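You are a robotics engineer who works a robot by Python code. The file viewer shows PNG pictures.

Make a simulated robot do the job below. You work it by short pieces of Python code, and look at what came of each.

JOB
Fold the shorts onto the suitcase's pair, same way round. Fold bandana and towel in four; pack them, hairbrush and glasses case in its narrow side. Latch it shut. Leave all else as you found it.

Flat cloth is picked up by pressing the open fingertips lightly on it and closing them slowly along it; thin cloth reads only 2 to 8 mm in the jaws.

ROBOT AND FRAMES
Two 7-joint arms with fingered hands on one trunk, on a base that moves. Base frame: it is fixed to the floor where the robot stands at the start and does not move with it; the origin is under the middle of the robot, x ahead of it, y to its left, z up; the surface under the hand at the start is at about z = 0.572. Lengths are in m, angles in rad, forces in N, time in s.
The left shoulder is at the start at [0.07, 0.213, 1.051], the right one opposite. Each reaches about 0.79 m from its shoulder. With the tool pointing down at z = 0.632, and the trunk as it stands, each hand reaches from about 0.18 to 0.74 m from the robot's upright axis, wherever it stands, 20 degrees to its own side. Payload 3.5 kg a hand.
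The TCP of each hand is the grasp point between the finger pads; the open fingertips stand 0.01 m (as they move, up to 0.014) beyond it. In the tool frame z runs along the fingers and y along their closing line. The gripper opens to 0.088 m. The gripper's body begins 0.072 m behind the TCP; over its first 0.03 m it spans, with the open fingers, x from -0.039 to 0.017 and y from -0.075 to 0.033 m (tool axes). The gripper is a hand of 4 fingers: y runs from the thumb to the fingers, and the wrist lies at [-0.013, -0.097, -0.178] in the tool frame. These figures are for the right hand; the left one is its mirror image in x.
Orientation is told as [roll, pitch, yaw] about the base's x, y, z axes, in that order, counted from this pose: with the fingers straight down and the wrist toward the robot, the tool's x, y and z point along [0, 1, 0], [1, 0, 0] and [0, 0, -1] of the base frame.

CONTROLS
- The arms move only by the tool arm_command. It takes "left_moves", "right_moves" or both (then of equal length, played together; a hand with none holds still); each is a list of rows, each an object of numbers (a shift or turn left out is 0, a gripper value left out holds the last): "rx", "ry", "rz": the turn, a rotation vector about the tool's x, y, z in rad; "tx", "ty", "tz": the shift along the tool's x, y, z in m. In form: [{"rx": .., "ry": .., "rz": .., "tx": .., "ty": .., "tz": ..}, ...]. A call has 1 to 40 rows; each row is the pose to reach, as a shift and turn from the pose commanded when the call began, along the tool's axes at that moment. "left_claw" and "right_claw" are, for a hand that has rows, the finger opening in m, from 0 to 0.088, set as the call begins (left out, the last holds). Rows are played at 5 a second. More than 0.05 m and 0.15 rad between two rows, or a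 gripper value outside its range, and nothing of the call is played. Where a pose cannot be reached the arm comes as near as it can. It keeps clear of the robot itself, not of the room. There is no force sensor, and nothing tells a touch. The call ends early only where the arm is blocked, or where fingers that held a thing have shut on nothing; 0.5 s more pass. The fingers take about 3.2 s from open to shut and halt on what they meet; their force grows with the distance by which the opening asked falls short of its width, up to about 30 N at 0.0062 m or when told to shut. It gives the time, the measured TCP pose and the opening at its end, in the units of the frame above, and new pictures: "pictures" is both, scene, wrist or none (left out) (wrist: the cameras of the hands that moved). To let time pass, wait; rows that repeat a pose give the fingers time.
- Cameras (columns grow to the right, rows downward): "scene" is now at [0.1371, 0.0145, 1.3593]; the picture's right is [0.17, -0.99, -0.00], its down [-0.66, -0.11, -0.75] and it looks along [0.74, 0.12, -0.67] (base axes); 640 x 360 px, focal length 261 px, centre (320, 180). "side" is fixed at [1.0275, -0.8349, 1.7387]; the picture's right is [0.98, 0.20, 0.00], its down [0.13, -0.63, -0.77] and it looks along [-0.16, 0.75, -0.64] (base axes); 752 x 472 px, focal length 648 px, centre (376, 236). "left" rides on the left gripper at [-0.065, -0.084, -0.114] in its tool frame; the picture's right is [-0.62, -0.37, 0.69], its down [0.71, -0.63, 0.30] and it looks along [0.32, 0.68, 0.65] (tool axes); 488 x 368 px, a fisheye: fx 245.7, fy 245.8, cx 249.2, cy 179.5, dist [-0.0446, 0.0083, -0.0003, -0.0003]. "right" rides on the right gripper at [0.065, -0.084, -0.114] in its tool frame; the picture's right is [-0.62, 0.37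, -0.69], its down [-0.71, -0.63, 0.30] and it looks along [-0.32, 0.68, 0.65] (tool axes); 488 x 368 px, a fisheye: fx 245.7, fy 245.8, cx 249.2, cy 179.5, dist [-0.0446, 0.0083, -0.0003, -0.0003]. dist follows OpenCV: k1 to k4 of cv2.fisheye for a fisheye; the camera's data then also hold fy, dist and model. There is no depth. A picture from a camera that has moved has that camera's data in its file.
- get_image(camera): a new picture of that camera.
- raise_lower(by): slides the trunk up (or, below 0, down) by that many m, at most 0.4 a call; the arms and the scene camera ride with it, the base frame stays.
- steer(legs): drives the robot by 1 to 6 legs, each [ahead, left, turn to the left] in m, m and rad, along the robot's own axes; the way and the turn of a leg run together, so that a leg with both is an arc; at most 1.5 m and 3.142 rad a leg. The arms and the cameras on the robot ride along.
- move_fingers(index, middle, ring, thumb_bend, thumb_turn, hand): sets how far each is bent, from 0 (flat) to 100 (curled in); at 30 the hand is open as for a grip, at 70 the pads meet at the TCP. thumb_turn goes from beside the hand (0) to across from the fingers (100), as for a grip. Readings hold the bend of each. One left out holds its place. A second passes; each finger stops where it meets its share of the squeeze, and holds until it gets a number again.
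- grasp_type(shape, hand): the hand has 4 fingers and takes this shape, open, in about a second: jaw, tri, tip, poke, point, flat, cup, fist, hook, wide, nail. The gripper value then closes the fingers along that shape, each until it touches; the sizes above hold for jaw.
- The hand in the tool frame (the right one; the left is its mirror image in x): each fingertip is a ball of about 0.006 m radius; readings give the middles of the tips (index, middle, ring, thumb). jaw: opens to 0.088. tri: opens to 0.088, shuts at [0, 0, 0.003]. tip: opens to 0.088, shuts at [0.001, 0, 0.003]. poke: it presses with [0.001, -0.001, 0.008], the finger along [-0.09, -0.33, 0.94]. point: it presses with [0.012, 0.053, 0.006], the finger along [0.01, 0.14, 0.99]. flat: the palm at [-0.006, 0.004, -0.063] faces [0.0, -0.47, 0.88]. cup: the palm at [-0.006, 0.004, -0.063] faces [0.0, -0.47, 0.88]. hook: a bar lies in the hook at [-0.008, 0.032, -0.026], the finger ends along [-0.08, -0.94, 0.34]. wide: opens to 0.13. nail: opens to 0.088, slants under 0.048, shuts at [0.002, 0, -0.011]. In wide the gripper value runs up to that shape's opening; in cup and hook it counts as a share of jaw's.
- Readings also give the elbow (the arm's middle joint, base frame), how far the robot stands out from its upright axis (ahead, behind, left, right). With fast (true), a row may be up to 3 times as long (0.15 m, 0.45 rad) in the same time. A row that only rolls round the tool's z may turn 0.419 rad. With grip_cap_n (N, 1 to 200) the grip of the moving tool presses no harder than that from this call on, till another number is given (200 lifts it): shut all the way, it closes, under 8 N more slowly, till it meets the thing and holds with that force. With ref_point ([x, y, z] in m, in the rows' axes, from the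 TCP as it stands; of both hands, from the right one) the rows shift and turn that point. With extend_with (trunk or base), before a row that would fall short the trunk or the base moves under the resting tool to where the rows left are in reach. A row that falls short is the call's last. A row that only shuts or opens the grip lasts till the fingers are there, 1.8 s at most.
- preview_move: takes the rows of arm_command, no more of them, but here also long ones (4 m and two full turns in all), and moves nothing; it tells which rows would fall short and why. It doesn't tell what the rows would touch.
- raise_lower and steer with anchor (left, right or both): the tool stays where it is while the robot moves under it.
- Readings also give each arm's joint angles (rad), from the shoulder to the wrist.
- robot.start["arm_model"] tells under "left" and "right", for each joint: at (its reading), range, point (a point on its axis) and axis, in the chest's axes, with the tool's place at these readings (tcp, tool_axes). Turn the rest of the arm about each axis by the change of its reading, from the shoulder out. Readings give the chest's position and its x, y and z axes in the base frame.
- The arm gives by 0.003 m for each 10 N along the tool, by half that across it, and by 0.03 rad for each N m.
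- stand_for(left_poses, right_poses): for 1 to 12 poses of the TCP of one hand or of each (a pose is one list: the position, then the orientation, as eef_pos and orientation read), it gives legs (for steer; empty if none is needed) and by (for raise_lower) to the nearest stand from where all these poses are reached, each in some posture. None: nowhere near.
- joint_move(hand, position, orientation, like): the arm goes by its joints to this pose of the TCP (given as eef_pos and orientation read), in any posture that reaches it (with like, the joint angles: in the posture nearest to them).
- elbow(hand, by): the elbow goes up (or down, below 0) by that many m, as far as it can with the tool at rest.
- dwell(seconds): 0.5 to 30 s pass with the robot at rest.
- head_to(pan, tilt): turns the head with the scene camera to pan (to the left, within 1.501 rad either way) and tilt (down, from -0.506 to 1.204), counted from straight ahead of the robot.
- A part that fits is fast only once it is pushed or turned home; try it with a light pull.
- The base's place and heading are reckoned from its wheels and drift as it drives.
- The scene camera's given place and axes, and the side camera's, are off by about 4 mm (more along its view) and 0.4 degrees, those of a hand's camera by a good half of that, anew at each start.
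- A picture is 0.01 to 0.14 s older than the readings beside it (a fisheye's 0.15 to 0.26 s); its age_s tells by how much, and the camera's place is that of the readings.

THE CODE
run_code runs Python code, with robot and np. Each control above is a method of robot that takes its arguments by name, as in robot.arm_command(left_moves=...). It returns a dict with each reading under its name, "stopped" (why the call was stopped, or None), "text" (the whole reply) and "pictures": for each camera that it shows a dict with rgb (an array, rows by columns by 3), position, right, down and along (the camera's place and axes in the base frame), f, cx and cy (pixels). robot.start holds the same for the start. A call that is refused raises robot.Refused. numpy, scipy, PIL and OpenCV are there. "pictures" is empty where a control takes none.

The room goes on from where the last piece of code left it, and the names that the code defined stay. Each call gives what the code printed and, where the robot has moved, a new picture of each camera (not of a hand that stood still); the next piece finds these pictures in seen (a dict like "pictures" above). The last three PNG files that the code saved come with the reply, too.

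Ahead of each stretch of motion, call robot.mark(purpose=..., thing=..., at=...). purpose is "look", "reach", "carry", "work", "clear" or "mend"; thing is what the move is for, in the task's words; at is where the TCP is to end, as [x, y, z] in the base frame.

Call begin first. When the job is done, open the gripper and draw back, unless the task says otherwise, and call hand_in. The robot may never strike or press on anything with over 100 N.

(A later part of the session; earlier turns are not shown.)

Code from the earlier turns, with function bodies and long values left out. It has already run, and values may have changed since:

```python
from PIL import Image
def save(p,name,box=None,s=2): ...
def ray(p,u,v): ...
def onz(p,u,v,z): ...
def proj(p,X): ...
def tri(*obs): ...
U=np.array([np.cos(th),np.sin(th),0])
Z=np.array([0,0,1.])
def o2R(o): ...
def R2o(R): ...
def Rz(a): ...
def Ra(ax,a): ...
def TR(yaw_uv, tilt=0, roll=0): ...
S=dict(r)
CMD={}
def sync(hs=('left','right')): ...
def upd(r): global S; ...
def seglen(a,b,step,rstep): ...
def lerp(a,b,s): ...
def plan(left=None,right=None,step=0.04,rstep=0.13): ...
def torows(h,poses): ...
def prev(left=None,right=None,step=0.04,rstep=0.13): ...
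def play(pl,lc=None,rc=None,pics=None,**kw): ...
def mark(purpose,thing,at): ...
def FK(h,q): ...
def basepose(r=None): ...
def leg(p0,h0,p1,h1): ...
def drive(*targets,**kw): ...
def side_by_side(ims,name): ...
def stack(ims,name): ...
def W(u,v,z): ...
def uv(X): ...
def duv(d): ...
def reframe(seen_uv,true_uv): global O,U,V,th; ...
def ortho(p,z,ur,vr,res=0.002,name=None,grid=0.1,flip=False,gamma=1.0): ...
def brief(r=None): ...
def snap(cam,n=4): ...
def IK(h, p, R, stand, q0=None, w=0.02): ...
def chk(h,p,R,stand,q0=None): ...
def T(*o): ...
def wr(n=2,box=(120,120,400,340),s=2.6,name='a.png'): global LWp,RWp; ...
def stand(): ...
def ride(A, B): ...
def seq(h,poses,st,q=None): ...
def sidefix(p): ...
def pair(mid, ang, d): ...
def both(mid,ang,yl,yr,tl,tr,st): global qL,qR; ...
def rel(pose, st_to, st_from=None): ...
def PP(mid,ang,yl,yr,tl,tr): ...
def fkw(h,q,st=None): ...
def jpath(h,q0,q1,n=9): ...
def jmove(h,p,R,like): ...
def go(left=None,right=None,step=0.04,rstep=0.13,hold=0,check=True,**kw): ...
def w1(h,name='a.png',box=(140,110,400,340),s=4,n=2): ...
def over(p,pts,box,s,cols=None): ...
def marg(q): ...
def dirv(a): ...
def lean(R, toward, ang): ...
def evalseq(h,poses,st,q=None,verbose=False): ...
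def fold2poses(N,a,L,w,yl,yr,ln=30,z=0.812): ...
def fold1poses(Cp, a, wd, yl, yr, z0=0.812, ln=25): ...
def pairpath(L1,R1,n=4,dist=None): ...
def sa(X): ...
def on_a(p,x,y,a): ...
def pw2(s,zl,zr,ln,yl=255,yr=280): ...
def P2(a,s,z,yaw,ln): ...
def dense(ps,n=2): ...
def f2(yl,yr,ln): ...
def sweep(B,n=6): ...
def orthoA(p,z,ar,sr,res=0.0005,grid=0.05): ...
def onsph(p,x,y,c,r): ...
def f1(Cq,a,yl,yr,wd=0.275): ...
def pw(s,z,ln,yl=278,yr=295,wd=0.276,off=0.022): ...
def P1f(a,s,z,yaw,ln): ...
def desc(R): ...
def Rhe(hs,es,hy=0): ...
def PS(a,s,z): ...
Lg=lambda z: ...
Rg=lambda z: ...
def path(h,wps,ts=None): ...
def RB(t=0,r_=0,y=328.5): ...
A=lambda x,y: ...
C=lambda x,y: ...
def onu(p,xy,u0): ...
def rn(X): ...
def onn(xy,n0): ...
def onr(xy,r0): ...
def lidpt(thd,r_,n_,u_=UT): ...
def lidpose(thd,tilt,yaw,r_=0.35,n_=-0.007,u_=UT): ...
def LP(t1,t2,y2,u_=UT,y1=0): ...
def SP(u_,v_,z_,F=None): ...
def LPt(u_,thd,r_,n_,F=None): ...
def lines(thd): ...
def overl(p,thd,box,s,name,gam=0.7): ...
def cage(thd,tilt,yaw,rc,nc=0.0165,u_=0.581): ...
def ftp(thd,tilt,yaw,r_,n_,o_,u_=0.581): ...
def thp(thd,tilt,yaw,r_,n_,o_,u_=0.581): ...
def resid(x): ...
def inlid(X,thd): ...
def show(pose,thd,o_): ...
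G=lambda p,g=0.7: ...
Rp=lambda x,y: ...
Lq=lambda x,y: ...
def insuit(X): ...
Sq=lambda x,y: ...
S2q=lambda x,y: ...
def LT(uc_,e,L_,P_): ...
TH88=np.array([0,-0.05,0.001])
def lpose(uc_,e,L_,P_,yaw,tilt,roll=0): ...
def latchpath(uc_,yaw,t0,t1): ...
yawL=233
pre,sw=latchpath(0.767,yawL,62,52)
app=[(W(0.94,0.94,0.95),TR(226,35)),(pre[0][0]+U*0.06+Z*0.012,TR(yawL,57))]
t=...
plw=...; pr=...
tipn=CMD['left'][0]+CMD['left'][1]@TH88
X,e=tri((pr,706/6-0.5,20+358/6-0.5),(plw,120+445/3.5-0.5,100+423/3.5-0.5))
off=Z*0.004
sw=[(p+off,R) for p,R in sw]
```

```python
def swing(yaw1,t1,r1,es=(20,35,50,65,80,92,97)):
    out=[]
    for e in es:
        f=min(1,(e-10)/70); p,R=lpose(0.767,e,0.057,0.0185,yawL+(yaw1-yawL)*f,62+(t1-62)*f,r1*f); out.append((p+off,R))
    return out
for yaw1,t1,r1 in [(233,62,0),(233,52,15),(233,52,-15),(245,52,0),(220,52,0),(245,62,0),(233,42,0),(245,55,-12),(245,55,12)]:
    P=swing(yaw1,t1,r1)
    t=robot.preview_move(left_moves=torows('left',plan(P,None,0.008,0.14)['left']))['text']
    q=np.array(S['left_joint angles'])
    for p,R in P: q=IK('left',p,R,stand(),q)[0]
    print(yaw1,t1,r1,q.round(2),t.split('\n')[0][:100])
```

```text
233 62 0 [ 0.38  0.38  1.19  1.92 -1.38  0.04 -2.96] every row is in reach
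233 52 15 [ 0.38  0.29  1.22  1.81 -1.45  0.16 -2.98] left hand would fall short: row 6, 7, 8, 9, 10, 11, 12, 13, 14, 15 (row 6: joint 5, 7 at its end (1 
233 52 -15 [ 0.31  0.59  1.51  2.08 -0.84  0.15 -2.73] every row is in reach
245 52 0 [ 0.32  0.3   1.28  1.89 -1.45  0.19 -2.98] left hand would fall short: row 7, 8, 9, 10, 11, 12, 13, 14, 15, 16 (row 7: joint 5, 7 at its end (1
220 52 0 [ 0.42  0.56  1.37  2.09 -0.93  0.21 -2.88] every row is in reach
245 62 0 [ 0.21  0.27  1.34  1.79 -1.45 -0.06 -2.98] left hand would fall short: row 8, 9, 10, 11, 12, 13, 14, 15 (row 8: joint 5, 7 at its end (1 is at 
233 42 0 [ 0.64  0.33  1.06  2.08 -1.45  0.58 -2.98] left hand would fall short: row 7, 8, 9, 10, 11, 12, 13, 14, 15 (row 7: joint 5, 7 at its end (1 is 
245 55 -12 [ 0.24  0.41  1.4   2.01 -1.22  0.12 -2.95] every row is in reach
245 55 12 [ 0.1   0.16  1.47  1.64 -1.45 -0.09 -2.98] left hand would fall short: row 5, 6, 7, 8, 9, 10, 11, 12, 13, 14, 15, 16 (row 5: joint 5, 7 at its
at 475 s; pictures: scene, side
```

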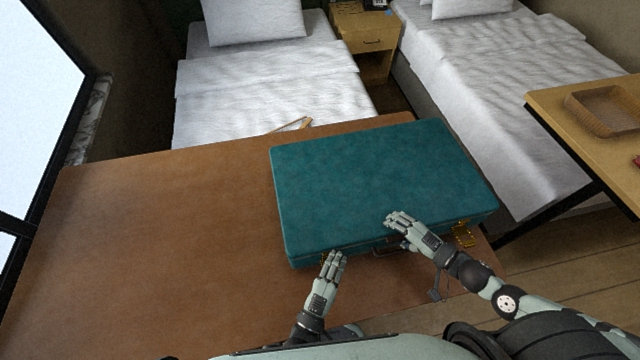

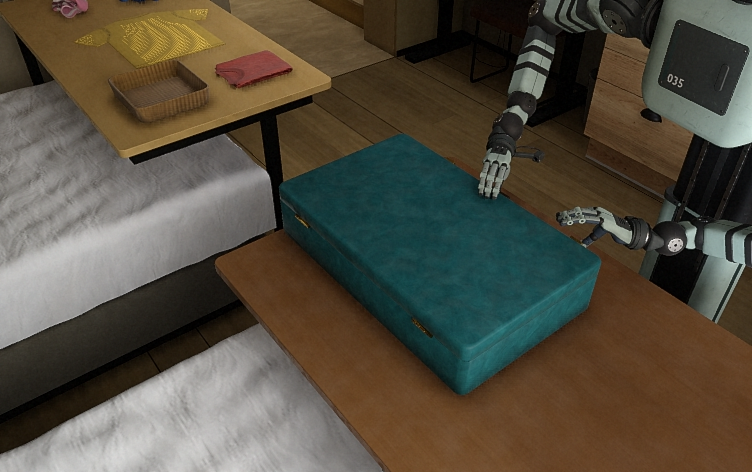

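```python
P=swing(233,58,-8,(20,35,50,65,78))
mark('work','suitcase latch',swing(233,58,-8,(92,))[0][0])
r=go(left=P,step=0.008)
brief(); print(S['left_fingertips'])
pr=snap('right',4); plw=snap('left',4)
save(G(pr),'a.png',(0,0,180,150),6); save(G(plw),'b.png',(120,100,440,368),3.5)
```

```text
t 477.8 stopped None base [0.8648 1.2386] 264.4 chest z 1.2769
  left [0.7674 0.9302 0.96  ] err [0.2 0.6 0.6] rot err 0.4 open 0.0849 elb [1.18 1.09 1.01] q [0.19, 0.506, 1.473, 2.012, -1.012, -0.016, -2.925]
  right [0.608  0.9059 0.9109] err [ 1.6 -0.4  4.5] rot err 0.6 open 0.058 elb [0.39 1.27 1.15] q [2.571, 1.99, -0.421, 2.0, -0.316, -0.354, -2.438]
[[-0.0053, 0.0475, 0.0032], [0.0093, 0.0507, 0.0027], [0.0241, 0.0504, 0.0008], [-0.0001, -0.0499, 0.001]]
at 478 s; pictures: scene, left, side, a.png, b.png
```

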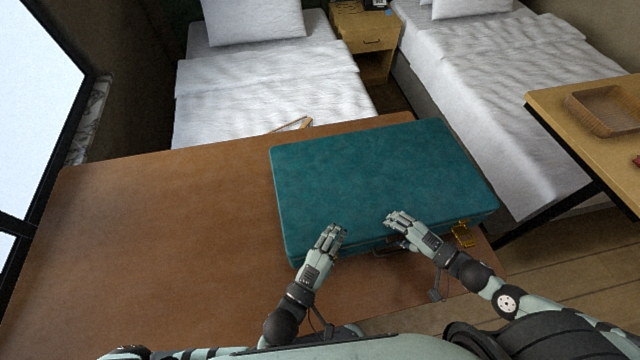

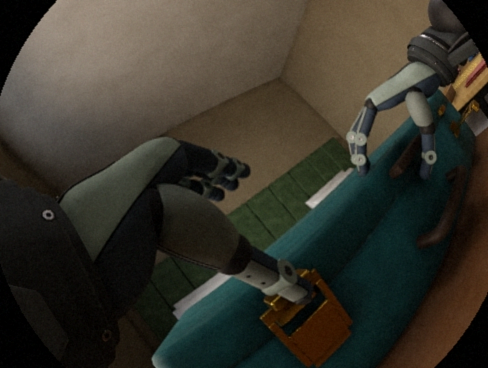

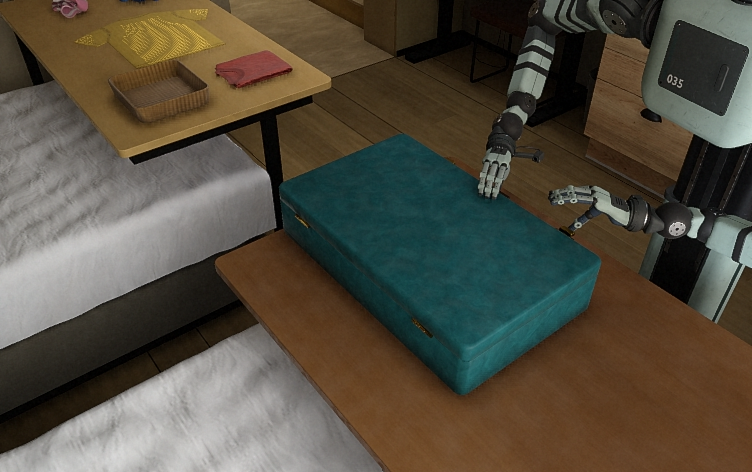

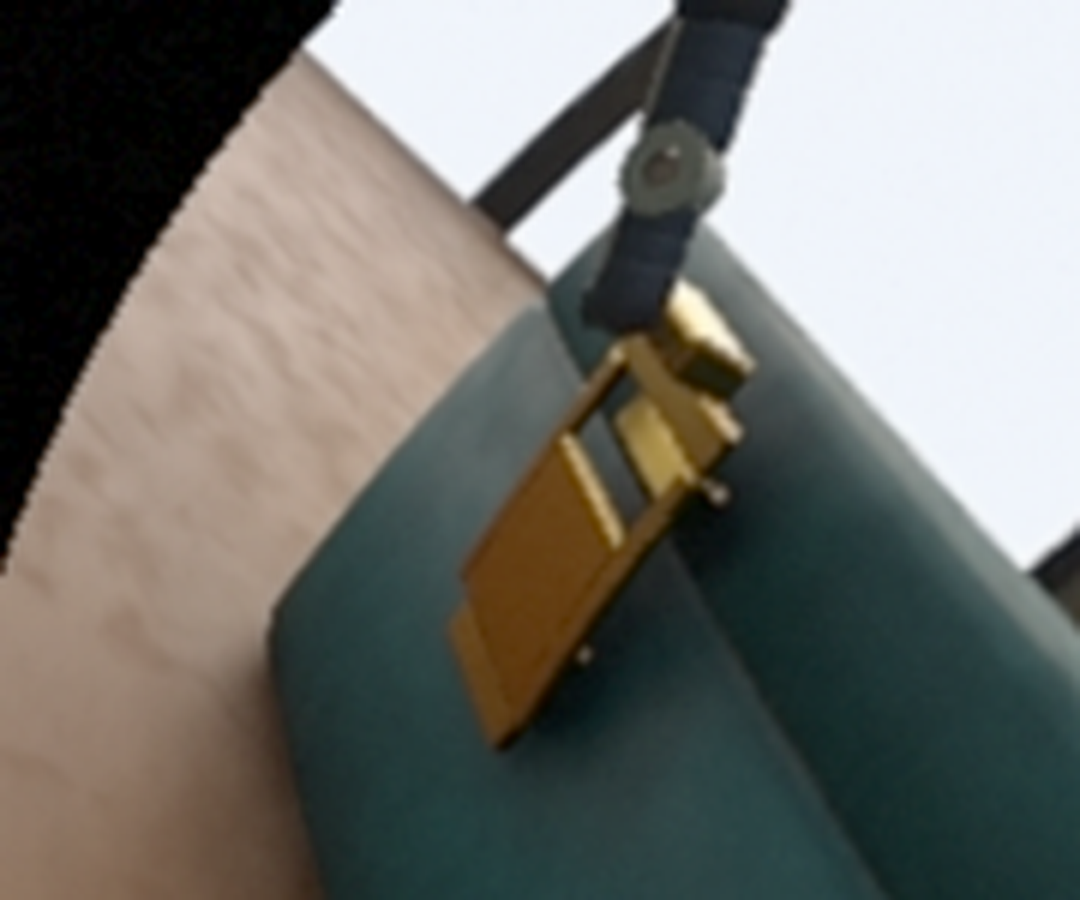

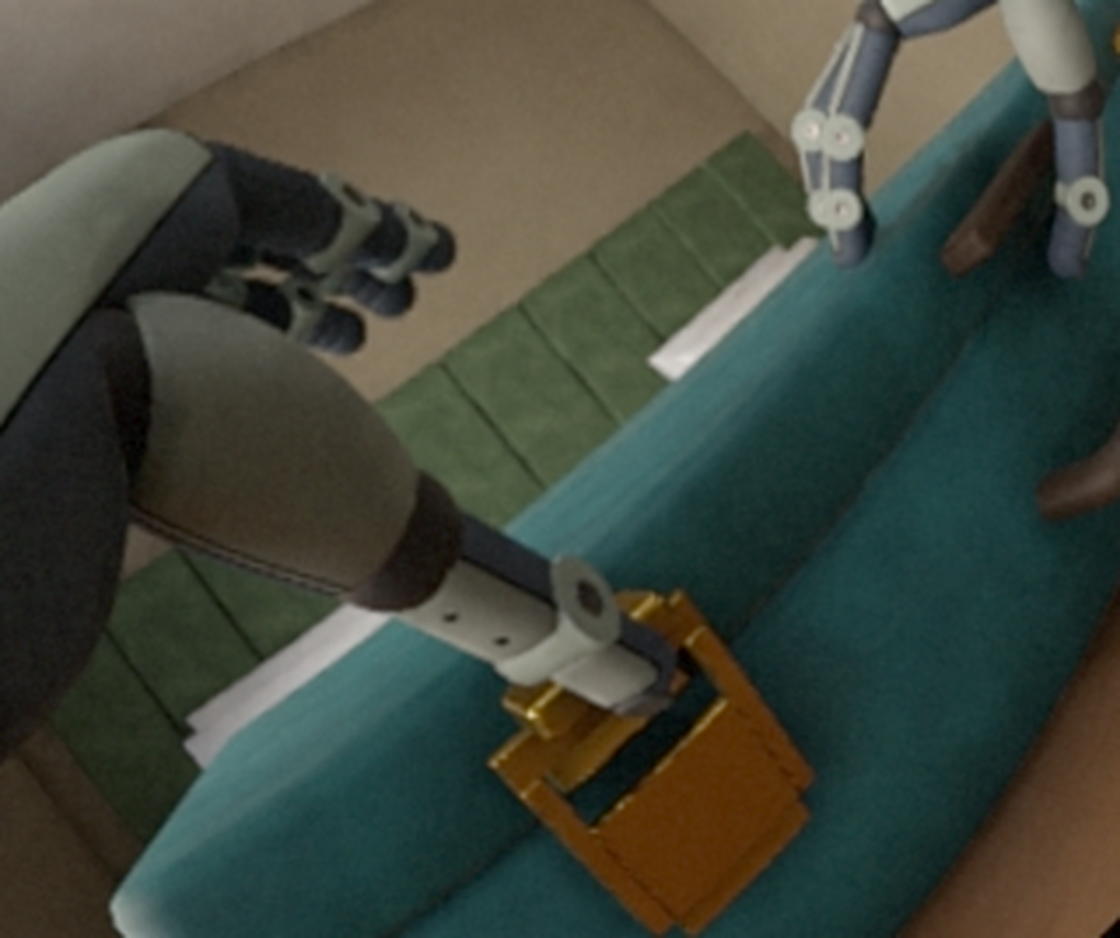

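```python
r=go(left=swing(233,58,-8,(85,91)),step=0.0035)
brief(); print(S['left_fingertips'])
pr=snap('right',4); plw=snap('left',4)
save(G(pr),'a.png',(40,0,180,150),6); save(G(plw),'b.png',(220,220,400,368),6)
```

```text
t 479.3 stopped None base [0.8648 1.2386] 264.4 chest z 1.2771
  left [0.7678 0.9194 0.9648] err [0.3 2.3 0.1] rot err 0.2 open 0.0812 elb [1.18 1.08 1.01] q [0.227, 0.52, 1.482, 2.026, -0.99, 0.019, -2.899]
  right [0.6083 0.9063 0.9108] err [ 1.8 -0.   4.4] rot err 0.6 open 0.0561 elb [0.39 1.27 1.15] q [2.571, 1.99, -0.421, 2.0, -0.314, -0.353, -2.438]
[[-0.0053, 0.0475, 0.0032], [0.0093, 0.0507, 0.0027], [0.0241, 0.0504, 0.0008], [-0.0026, -0.0541, -0.0007]]
at 480 s; pictures: scene, left, side, a.png, b.png
```

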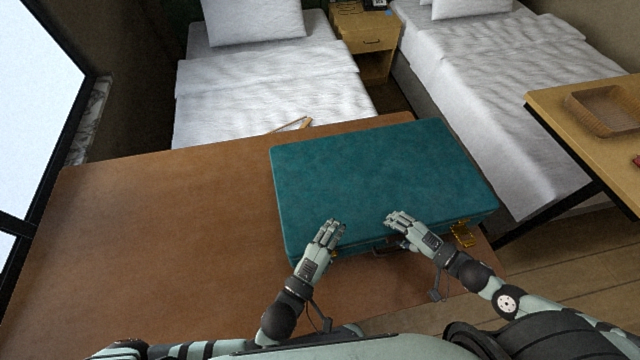

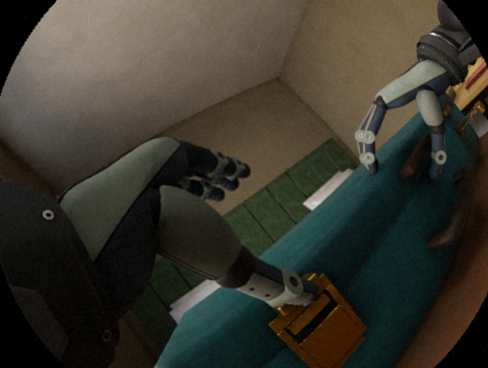

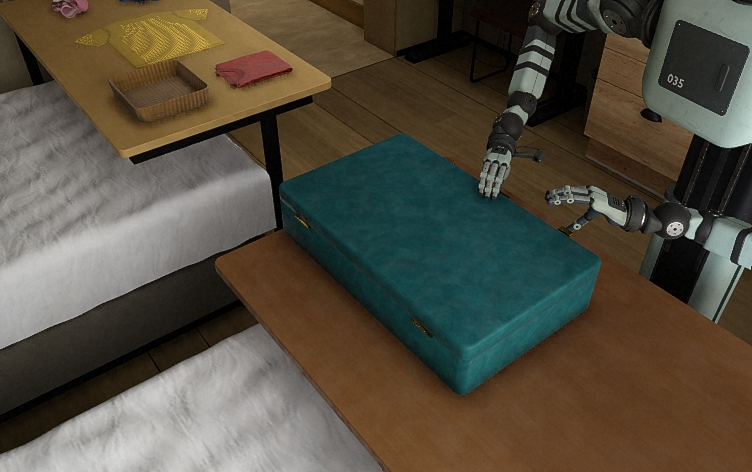

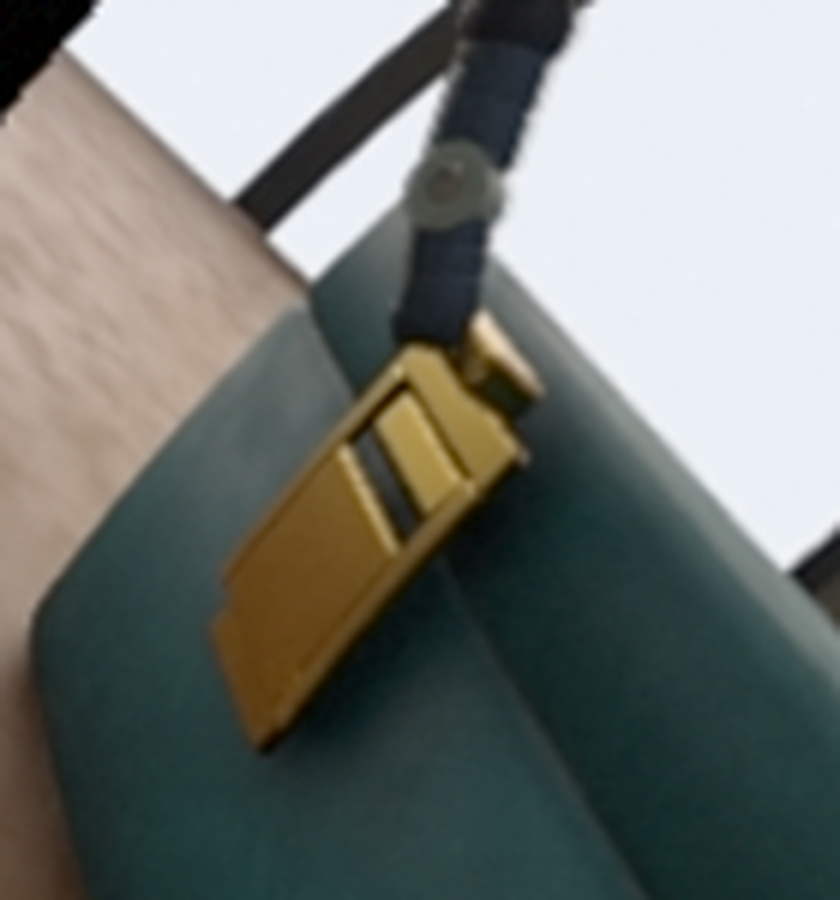

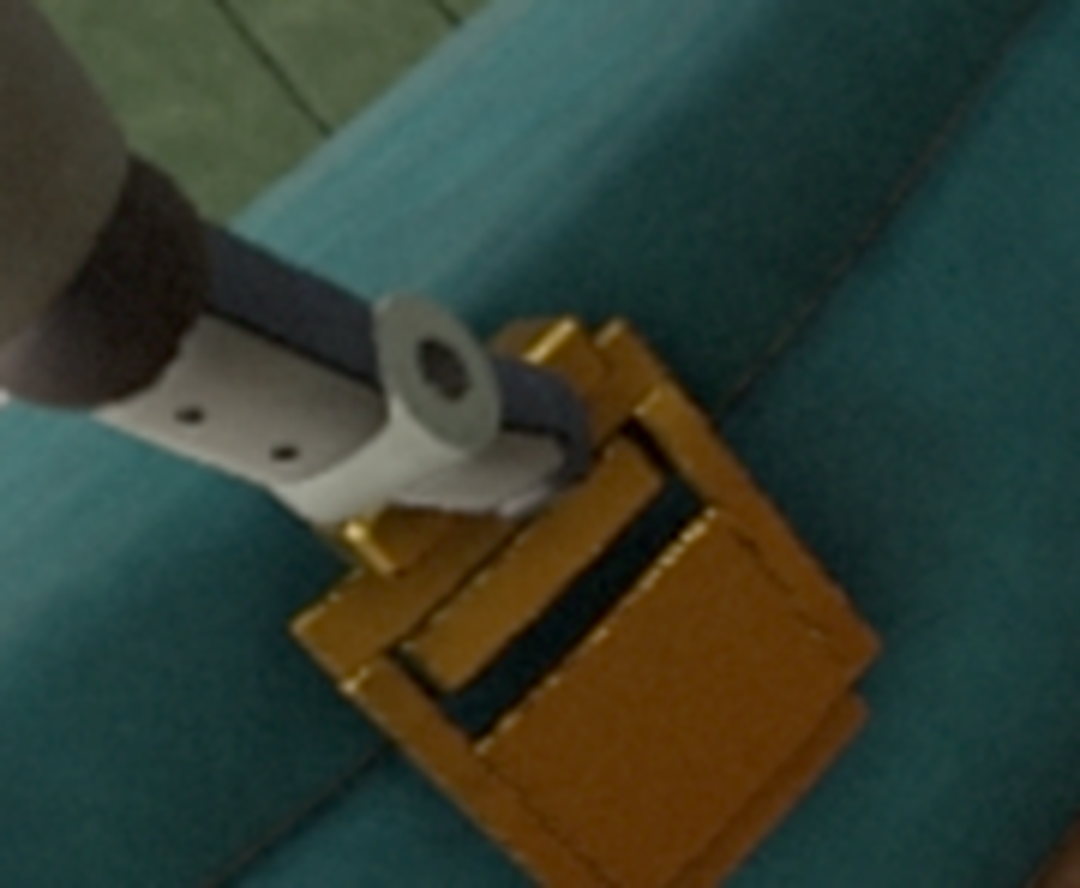

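```python
pr=snap('right',10); plw=snap('left',10)
Rp=lambda x,y:(pr,40+x/6-0.5,y/6-0.5); Lq=lambda x,y:(plw,220+x/6-0.5,220+y/6-0.5)
for n,o in dict(top_m=(Rp(519,456),Lq(622,320)),top_p=(Rp(412,345),Lq(292,626)),bot_m=(Rp(285,728),Lq(880,645)),plate_top_m=(Rp(398,550),Lq(712,510)),plate_top_p=(Rp(342,447),Lq(478,752)),catch_b_m=(Rp(425,512),Lq(662,478)),catch_b_p=(Rp(374,420),Lq(448,692)),catch_t_m=(Rp(457,484),Lq(622,432)),base_m=(Rp(260,748),Lq(868,712))).items():
    X,e=tri(*o); print(n,insuit(X).round(4),np.round(e,4))
save(G(pr),'a.png',(65,45,140,132),11)
```

```text
top_m [0.7439 0.9277 0.9127] [0.0005 0.0005]
top_p [0.7909 0.9263 0.9104] [0.0029 0.0029]
bot_m [0.7443 0.9244 0.8571] [0.0008 0.0008]
plate_top_m [0.75   0.9269 0.889 ] [0. 0.]
plate_top_p [0.786  0.9254 0.888 ] [0. 0.]
catch_b_m [0.7518 0.9268 0.896 ] [0.0004 0.0004]
catch_b_p [0.7839 0.9257 0.8956] [0.0004 0.0004]
catch_t_m [0.7516 0.9262 0.9027] [0.0008 0.0008]
base_m [0.7498 0.9214 0.8496] [0.0008 0.0008]
at 480 s; pictures: a.png
```

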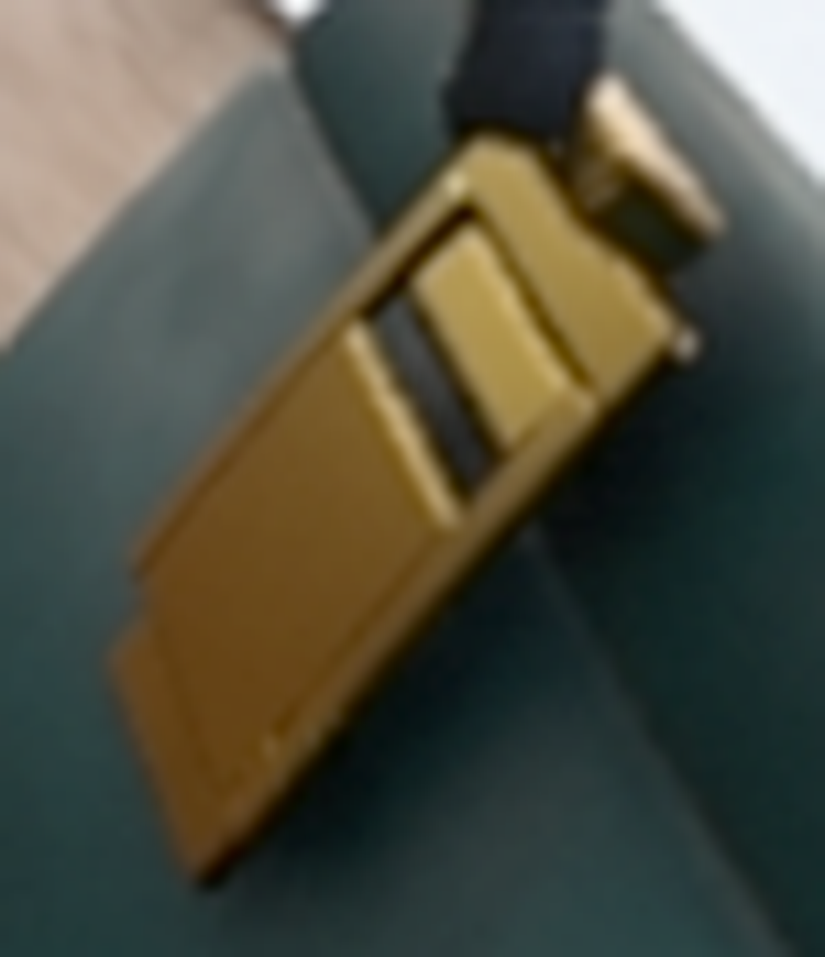

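```python
pr_old=pr
p,R=CMD['left']
r=go(left=[(p+dirv(271.6)*0.006+Z*0.001,R)],step=0.002)
brief(); print(S['left_fingertips'])
pr=snap('right',8); plw=snap('left',8)
side_by_side([Image.fromarray(G(x)).crop((65,35,140,132)).resize((675,873),Image.LANCZOS) for x in (pr_old,pr)],'a.png'); save(G(plw),'b.png',(220,220,400,368),6)
```

```text
t 480.9 stopped None base [0.8648 1.2386] 264.4 chest z 1.277
  left [0.7672 0.9171 0.9654] err [-0.5  6.1 -0.3] rot err 0.7 open 0.0822 elb [1.18 1.07 1.01] q [0.236, 0.522, 1.485, 2.03, -0.984, 0.033, -2.885]
  right [0.6083 0.907  0.9109] err [1.8 0.7 4.5] rot err 0.6 open 0.0586 elb [0.39 1.27 1.15] q [2.573, 1.99, -0.421, 2.0, -0.312, -0.353, -2.438]
[[-0.0053, 0.0475, 0.0032], [0.0093, 0.0507, 0.0027], [0.0241, 0.0504, 0.0008], [-0.0003, -0.0518, 0.0003]]
at 481 s; pictures: scene, side, a.png, b.png
```

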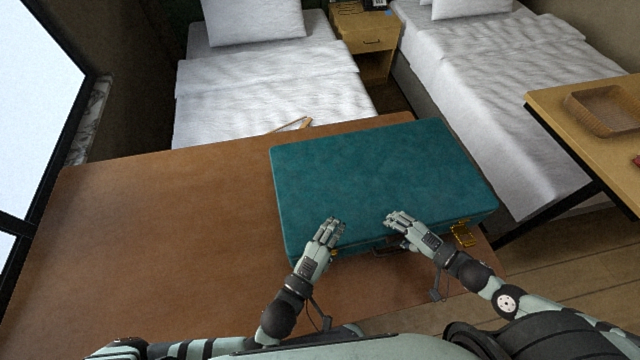

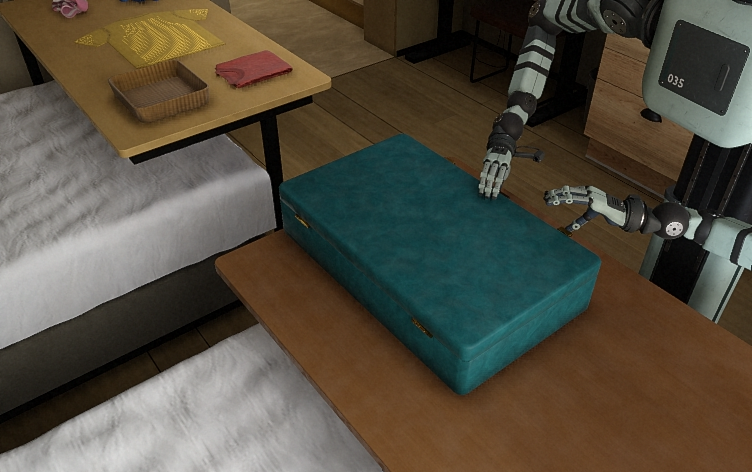

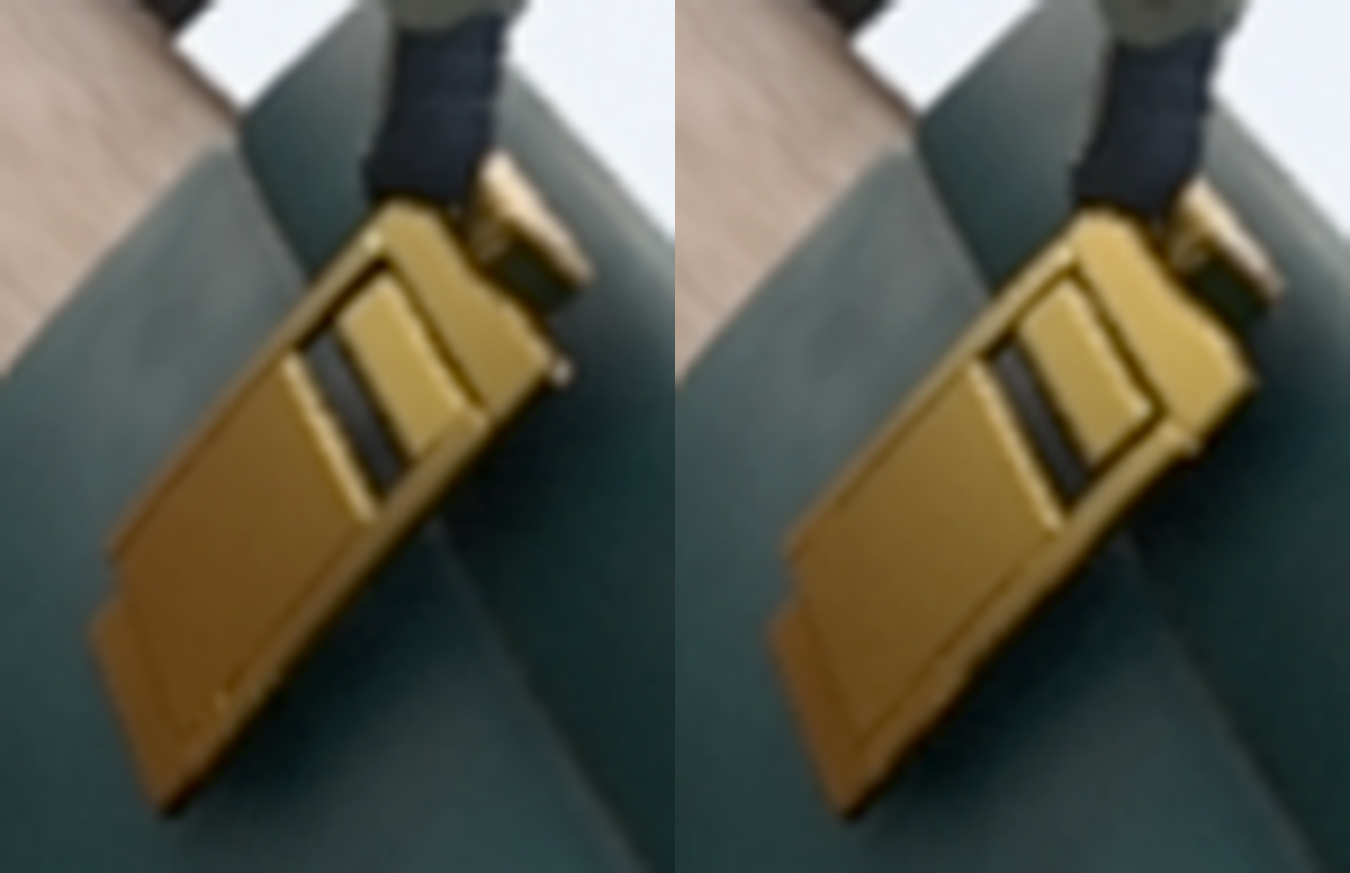

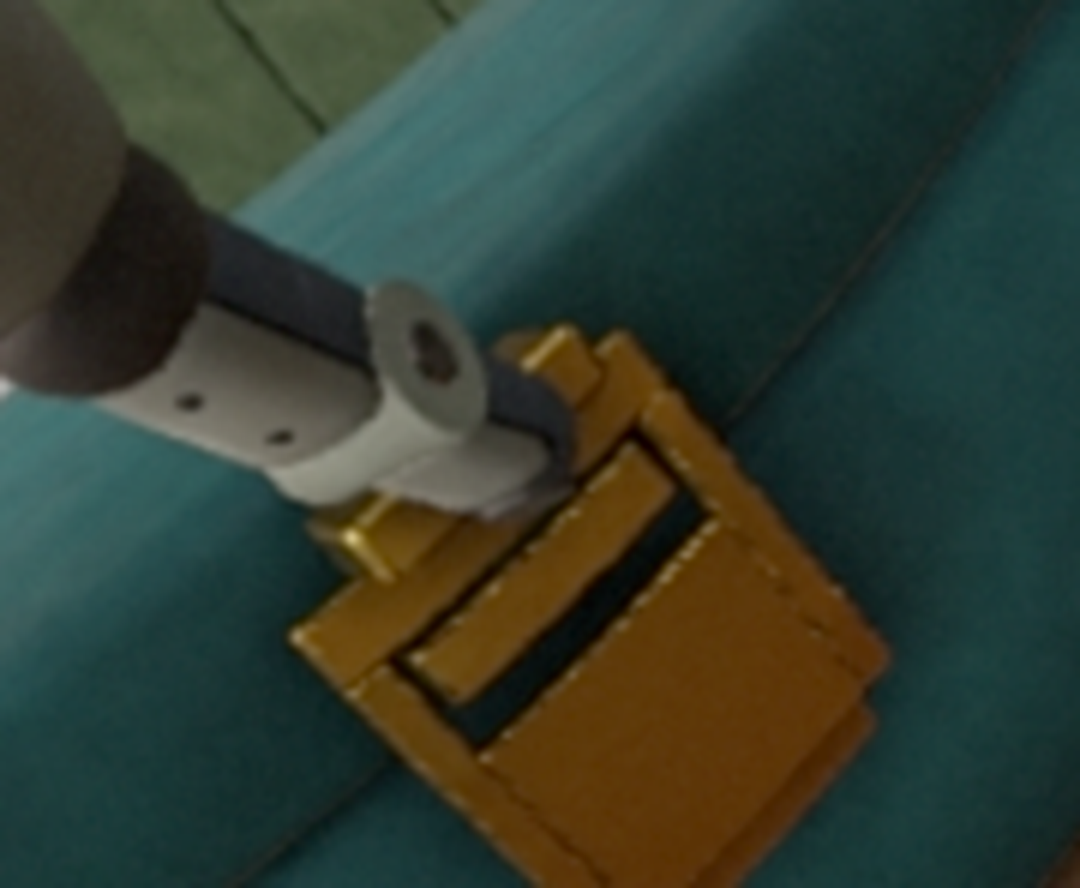

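```python
Rp=lambda x,y:(pr,65+(x-675)/9-0.5,35+y/9-0.5); Lq=lambda x,y:(plw,220+x/6-0.5,220+y/6-0.5)
for n,o in dict(top_m=(Rp(1252,378),Lq(620,332)),bot_m=(Rp(880,780),Lq(890,660)),plate_top_m=(Rp(1060,526),Lq(716,522)),plate_top_p=(Rp(972,364),Lq(484,760)),catch_b_m=(Rp(1096,460),Lq(676,486)),catch_t_m=(Rp(1146,406),Lq(632,440)),base_m=(Rp(843,815),Lq(878,720))).items():
    X,e=tri(*o); print(n,insuit(X).round(4),np.round(e,4))
```

```text
top_m [0.7444 0.9246 0.913 ] [0.0001 0.0001]
bot_m [0.7448 0.924  0.8565] [0.001 0.001]
plate_top_m [0.75   0.9244 0.8883] [0. 0.]
plate_top_p [0.7859 0.9239 0.8879] [0.0001 0.0001]
catch_b_m [0.7514 0.926  0.8957] [0.0002 0.0002]
catch_t_m [0.7518 0.926  0.9033] [0.0005 0.0005]
base_m [0.7496 0.9209 0.8491] [0.0007 0.0007]
at 481 s; pictures: none, as the robot has not moved
```

```python
yawR=295; UC2=0.384
def lp2(e,L_,P_,tilt,o=np.zeros(3),yaw=yawR,roll=0): p,R=lpose(UC2,e,L_,P_,yaw,tilt,roll); return (p+o,R)
p,R=CMD['left']; pR,RR=CMD['right']
Lw=[(p+dirv(91.6)*0.016,R),(W(0.74,0.915,0.99),TR(225,42,-5)),(W(0.66,0.875,0.975),TR(212,25,0)),(W(0.62,0.86,0.955),TR(208,15,0))]
Lpress=[(W(0.615,0.858,0.9335),TR(208,15,0))]
Rw=[(pR+Z*0.007,RR),(pR+Z*0.012+dirv(91.6)*0.06-U*0.03,TR(302,48)),(lp2(10,0.095,0.015,58)[0]+U*0.05,TR(298,57)),lp2(10,0.085,0.024,62)]
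R2=[lp2(10,0.058,0.024,62)]+[lp2(e,0.057,0.0185,62-4*(e-10)/80) for e in (20,35,50,65,78,91,98)]
evalseq('left',Lw+Lpress,stand(),q=np.array(S['left_joint angles']),verbose=True)
evalseq('right',Rw+R2,stand(),q=np.array(S['right_joint angles']),verbose=True)
pl=plan(Lw+Lpress,Rw+R2,0.04,0.13)
print(robot.preview_move(**{h+'_moves':torows(h,v) for h,v in pl.items()})['text'][:400])
```

```text
left [0.767 0.927 0.966] err 0.000 0.00 [ 0.2   0.51  1.46  2.04 -1.01  0.   -2.93] [1.18 1.08 1.01]
left [0.74  0.915 0.99 ] err 0.000 0.00 [ 0.36  0.47  1.53  2.24 -0.85  0.57 -2.97] [1.17 1.04 1.02]
left [0.66  0.875 0.975] err 0.000 0.00 [ 0.49  0.2   1.94  1.97  0.1   0.93 -2.49] [1.09 0.99 1.02]
left [0.62  0.86  0.955] err 0.000 0.00 [ 0.51 -0.04  2.14  1.68  0.52  0.99 -2.4 ] [1.02 0.99 1.03]
left [0.615 0.858 0.934] err 0.000 0.00 [ 0.52 -0.03  2.08  1.62  0.42  0.92 -2.44] [1.02 0.99 1.03]
right [0.606 0.906 0.913] err 0.000 0.00 [ 2.53  1.96 -0.41  2.02 -0.34 -0.35 -2.43] [0.38 1.26 1.16]
right [0.575 0.966 0.918] err 0.000 0.00 [ 2.22  1.92 -0.34  1.97 -0.64 -0.58 -2.39] [0.38 1.28 1.19]
right [0.459 0.982 0.905] err 0.000 0.00 [ 2.28  2.17 -0.12  1.5  -0.66 -1.05 -2.09] [0.42 1.32 1.14]
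right [0.408 0.977 0.896] err 0.000 0.00 [ 2.48  2.31 -0.04  1.21 -0.57 -1.27 -2.01] [0.44 1.31 1.1 ]
right [0.408 0.95  0.892] err 0.000 0.00 [ 2.58  2.3  -0.1   1.18 -0.53 -1.24 -2.03] [0.44 1.29 1.09]
right [0.409 0.948 0.907] err 0.000 0.00 [ 2.51  2.26 -0.07  1.26 -0.55 -1.18 -2.02] [0.43 1.3  1.11]
right [0.409 0.945 0.922] err 0.000 0.00 [ 2.44  2.22 -0.03  1.34 -0.57 -1.12 -2.  ] [0.42 1.3  1.12]
right [0.409 0.938 0.936] err 0.000 0.00 [ 2.39  2.17 -0.01  1.41 -0.58 -1.06 -1.99] [0.41 1.3  1.13]
right [0.41  0.928 0.948] err 0.000 0.00 [ 2.36  2.13  0.02  1.46 -0.58 -1.   -1.98] [0.41 1.3  1.15]
right [0.41  0.917 0.956] err 0.000 0.00 [ 2.35  2.1   0.03  1.5  -0.57 -0.96 -1.97] [0.4  1.29 1.15]
right [0.411 0.904 0.961] err 0.000 0.00 [ 2.37  2.07  0.02  1.51 -0.56 -0.91 -1.97] [0.4  1.29 1.16]
right [0.411 0.896 0.962] err 0.000 0.00 [ 2.39  2.06  0.01  1.52 -0.54 -0.89 -1.97] [0.39 1.28 1.16]
every row is in reach
left fingertips at the last pose, as now bent (base frame): [[0.94, 0.249, 0.944], [0.935, 0.236, 0.945], [0.931, 0.222, 0.947], [1.033, 0.219, 0.92]]
right fingertips at the last pose, as now bent (base frame): [[0.862, 0.376, 0.99], [0.848, 0.382, 0.991], [0.837, 0.388, 0.993], [0.87, 0.415, 0.931]]
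at 481 s; pictures: scene, side
```

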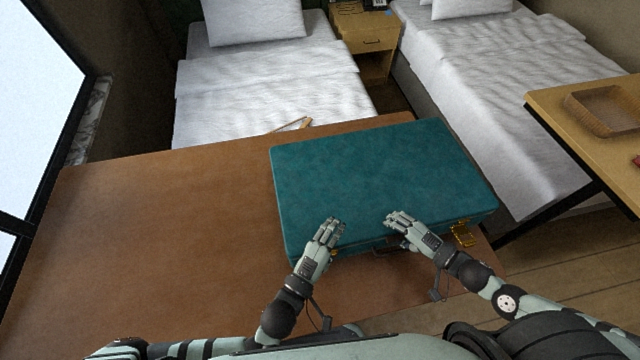

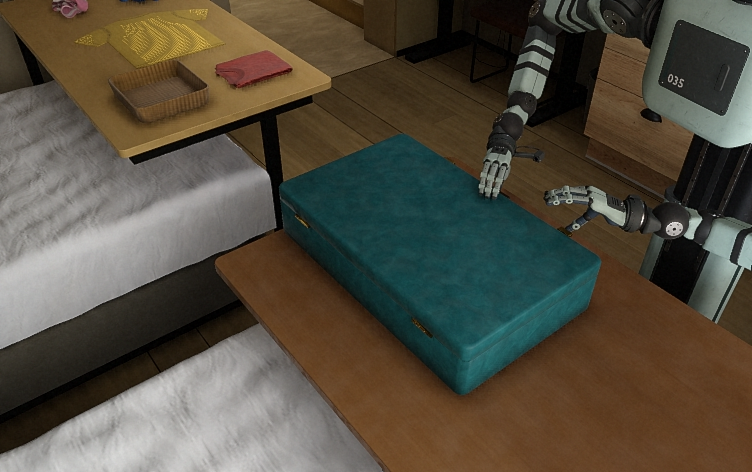

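```python
mark('clear','suitcase latch',Lw[0][0])
pr_old=pr
r=go(left=Lw[:1],step=0.008)
brief()
pr=snap('right',8); plw=snap('left',8)
side_by_side([Image.fromarray(G(x)).crop((65,35,140,132)).resize((675,873),Image.LANCZOS) for x in (pr_old,pr)],'a.png'); save(G(plw),'b.png',(220,220,400,368),6)
```

```text
t 481.8 stopped None base [0.8648 1.2385] 264.4 chest z 1.2777
  left [0.7671 0.928  0.9667] err [-0.1  1.   1. ] rot err 0.1 open 0.0825 elb [1.18 1.09 1.01] q [0.195, 0.517, 1.485, 2.039, -0.991, 0.002, -2.93]
  right [0.6083 0.9061 0.9109] err [ 1.8 -0.2  4.5] rot err 0.6 open 0.0561 elb [0.39 1.27 1.15] q [2.573, 1.991, -0.422, 1.998, -0.312, -0.354, -2.44]
at 482 s; pictures: scene, left, side, a.png, b.png
```

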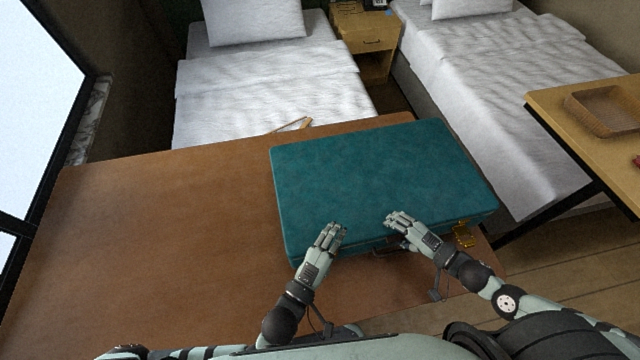

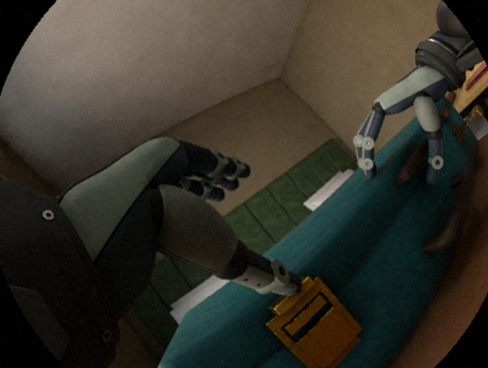

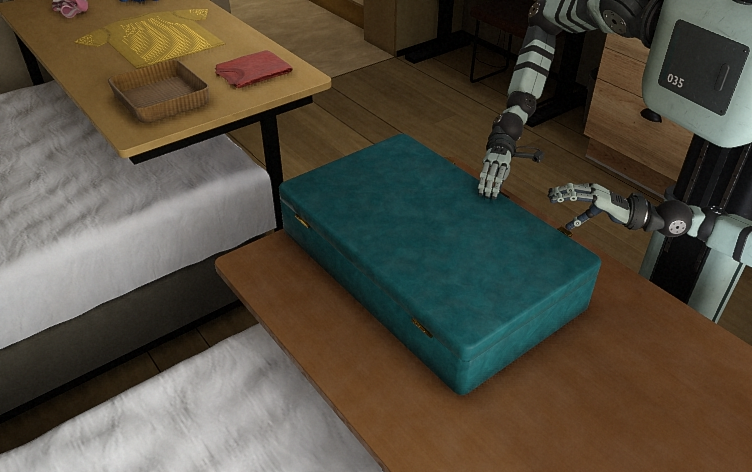

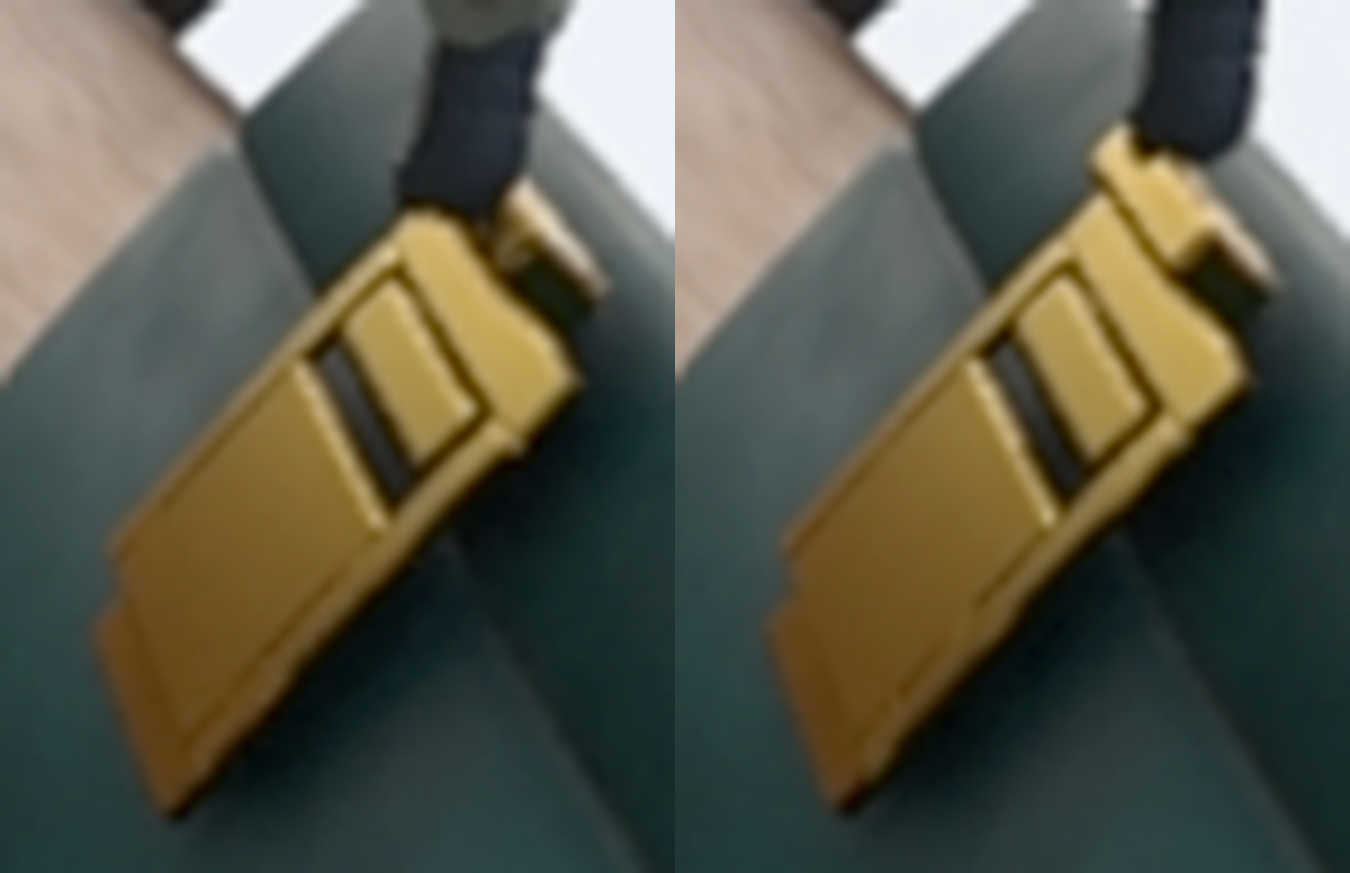

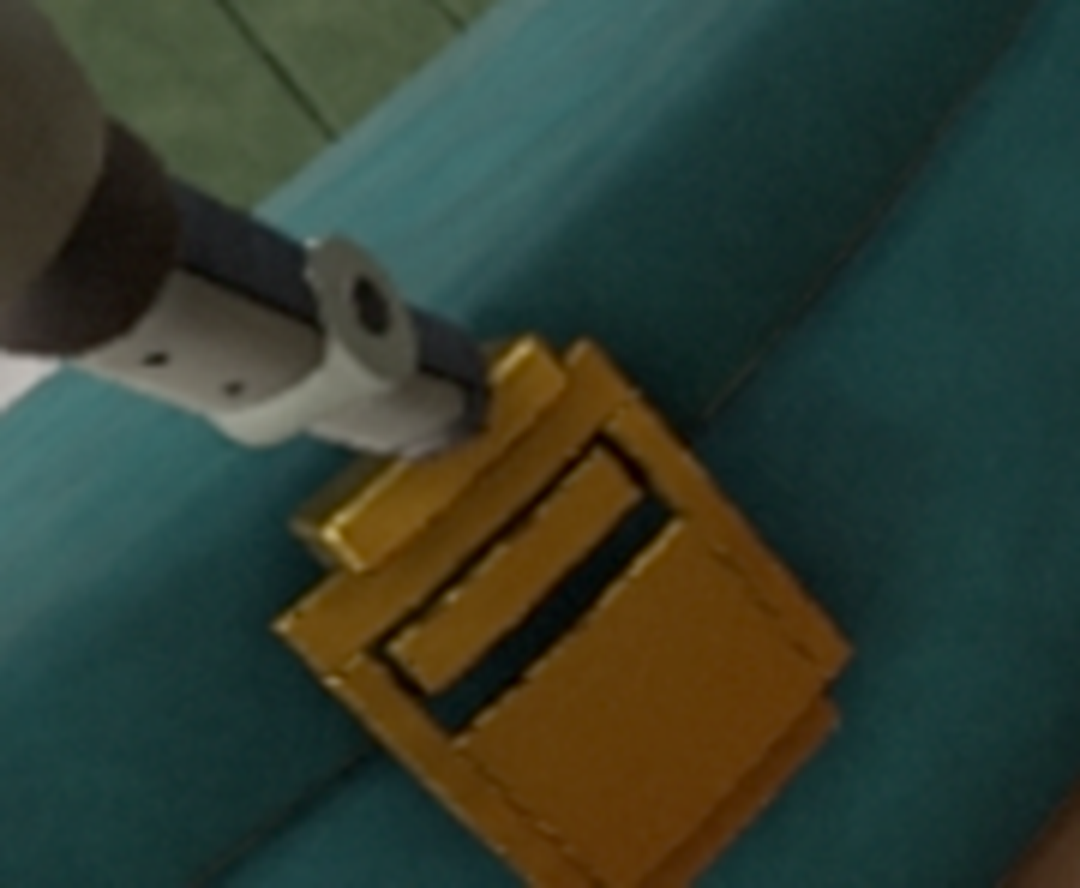

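```python
mark('reach','suitcase latch',lp2(10,0.058,0.024,62)[0])
p,R=CMD['left']
Lw2=[(p+dirv(91.6)*0.004+Z*0.014,R)]+Lw[1:]
r=go(left=Lw2,right=Rw,step=[0.01,0.025,0.028,0.02],rstep=0.1,lc=0.012,rc=0.088,grip_cap_n=30)
brief(); print(S['left_fingertips'],S['right_fingertips'])
pr=snap('right',6); plw=snap('left',6); ps=snap('scene',4)
save(G(pr),'a.png',(60,100,360,368),3.5); save(G(plw),'b.png',(200,0,488,250),3.5); save(G(ps),'c.png',(400,180,520,280),8)
```

```text
t 485.8 stopped None base [0.8648 1.2386] 264.4 chest z 1.2775
  left [0.6195 0.8605 0.956 ] err [-0.5  0.5  1. ] rot err 0.2 open 0.0133 elb [1.03 0.95 1.06] q [0.721, 0.042, 1.951, 1.686, 0.55, 0.908, -2.087]
  right [0.4088 0.9768 0.8969] err [ 1.2 -0.   0.7] rot err 0.3 open 0.0859 elb [0.44 1.31 1.1 ] q [2.501, 2.286, -0.113, 1.21, -0.695, -1.236, -1.93]
[[-0.0046, 0.0131, 0.0023], [0.0087, 0.0114, 0.0023], [0.0228, 0.0121, -0.0002], [0.0002, -0.0139, 0.0016]] [[0.0043, 0.0486, 0.002], [-0.0093, 0.0509, 0.0038], [-0.0228, 0.0502, 0.0003], [-0.0002, -0.0503, 0.0009]]
at 486 s; pictures: scene, right, left, side, a.png, b.png, c.png
```

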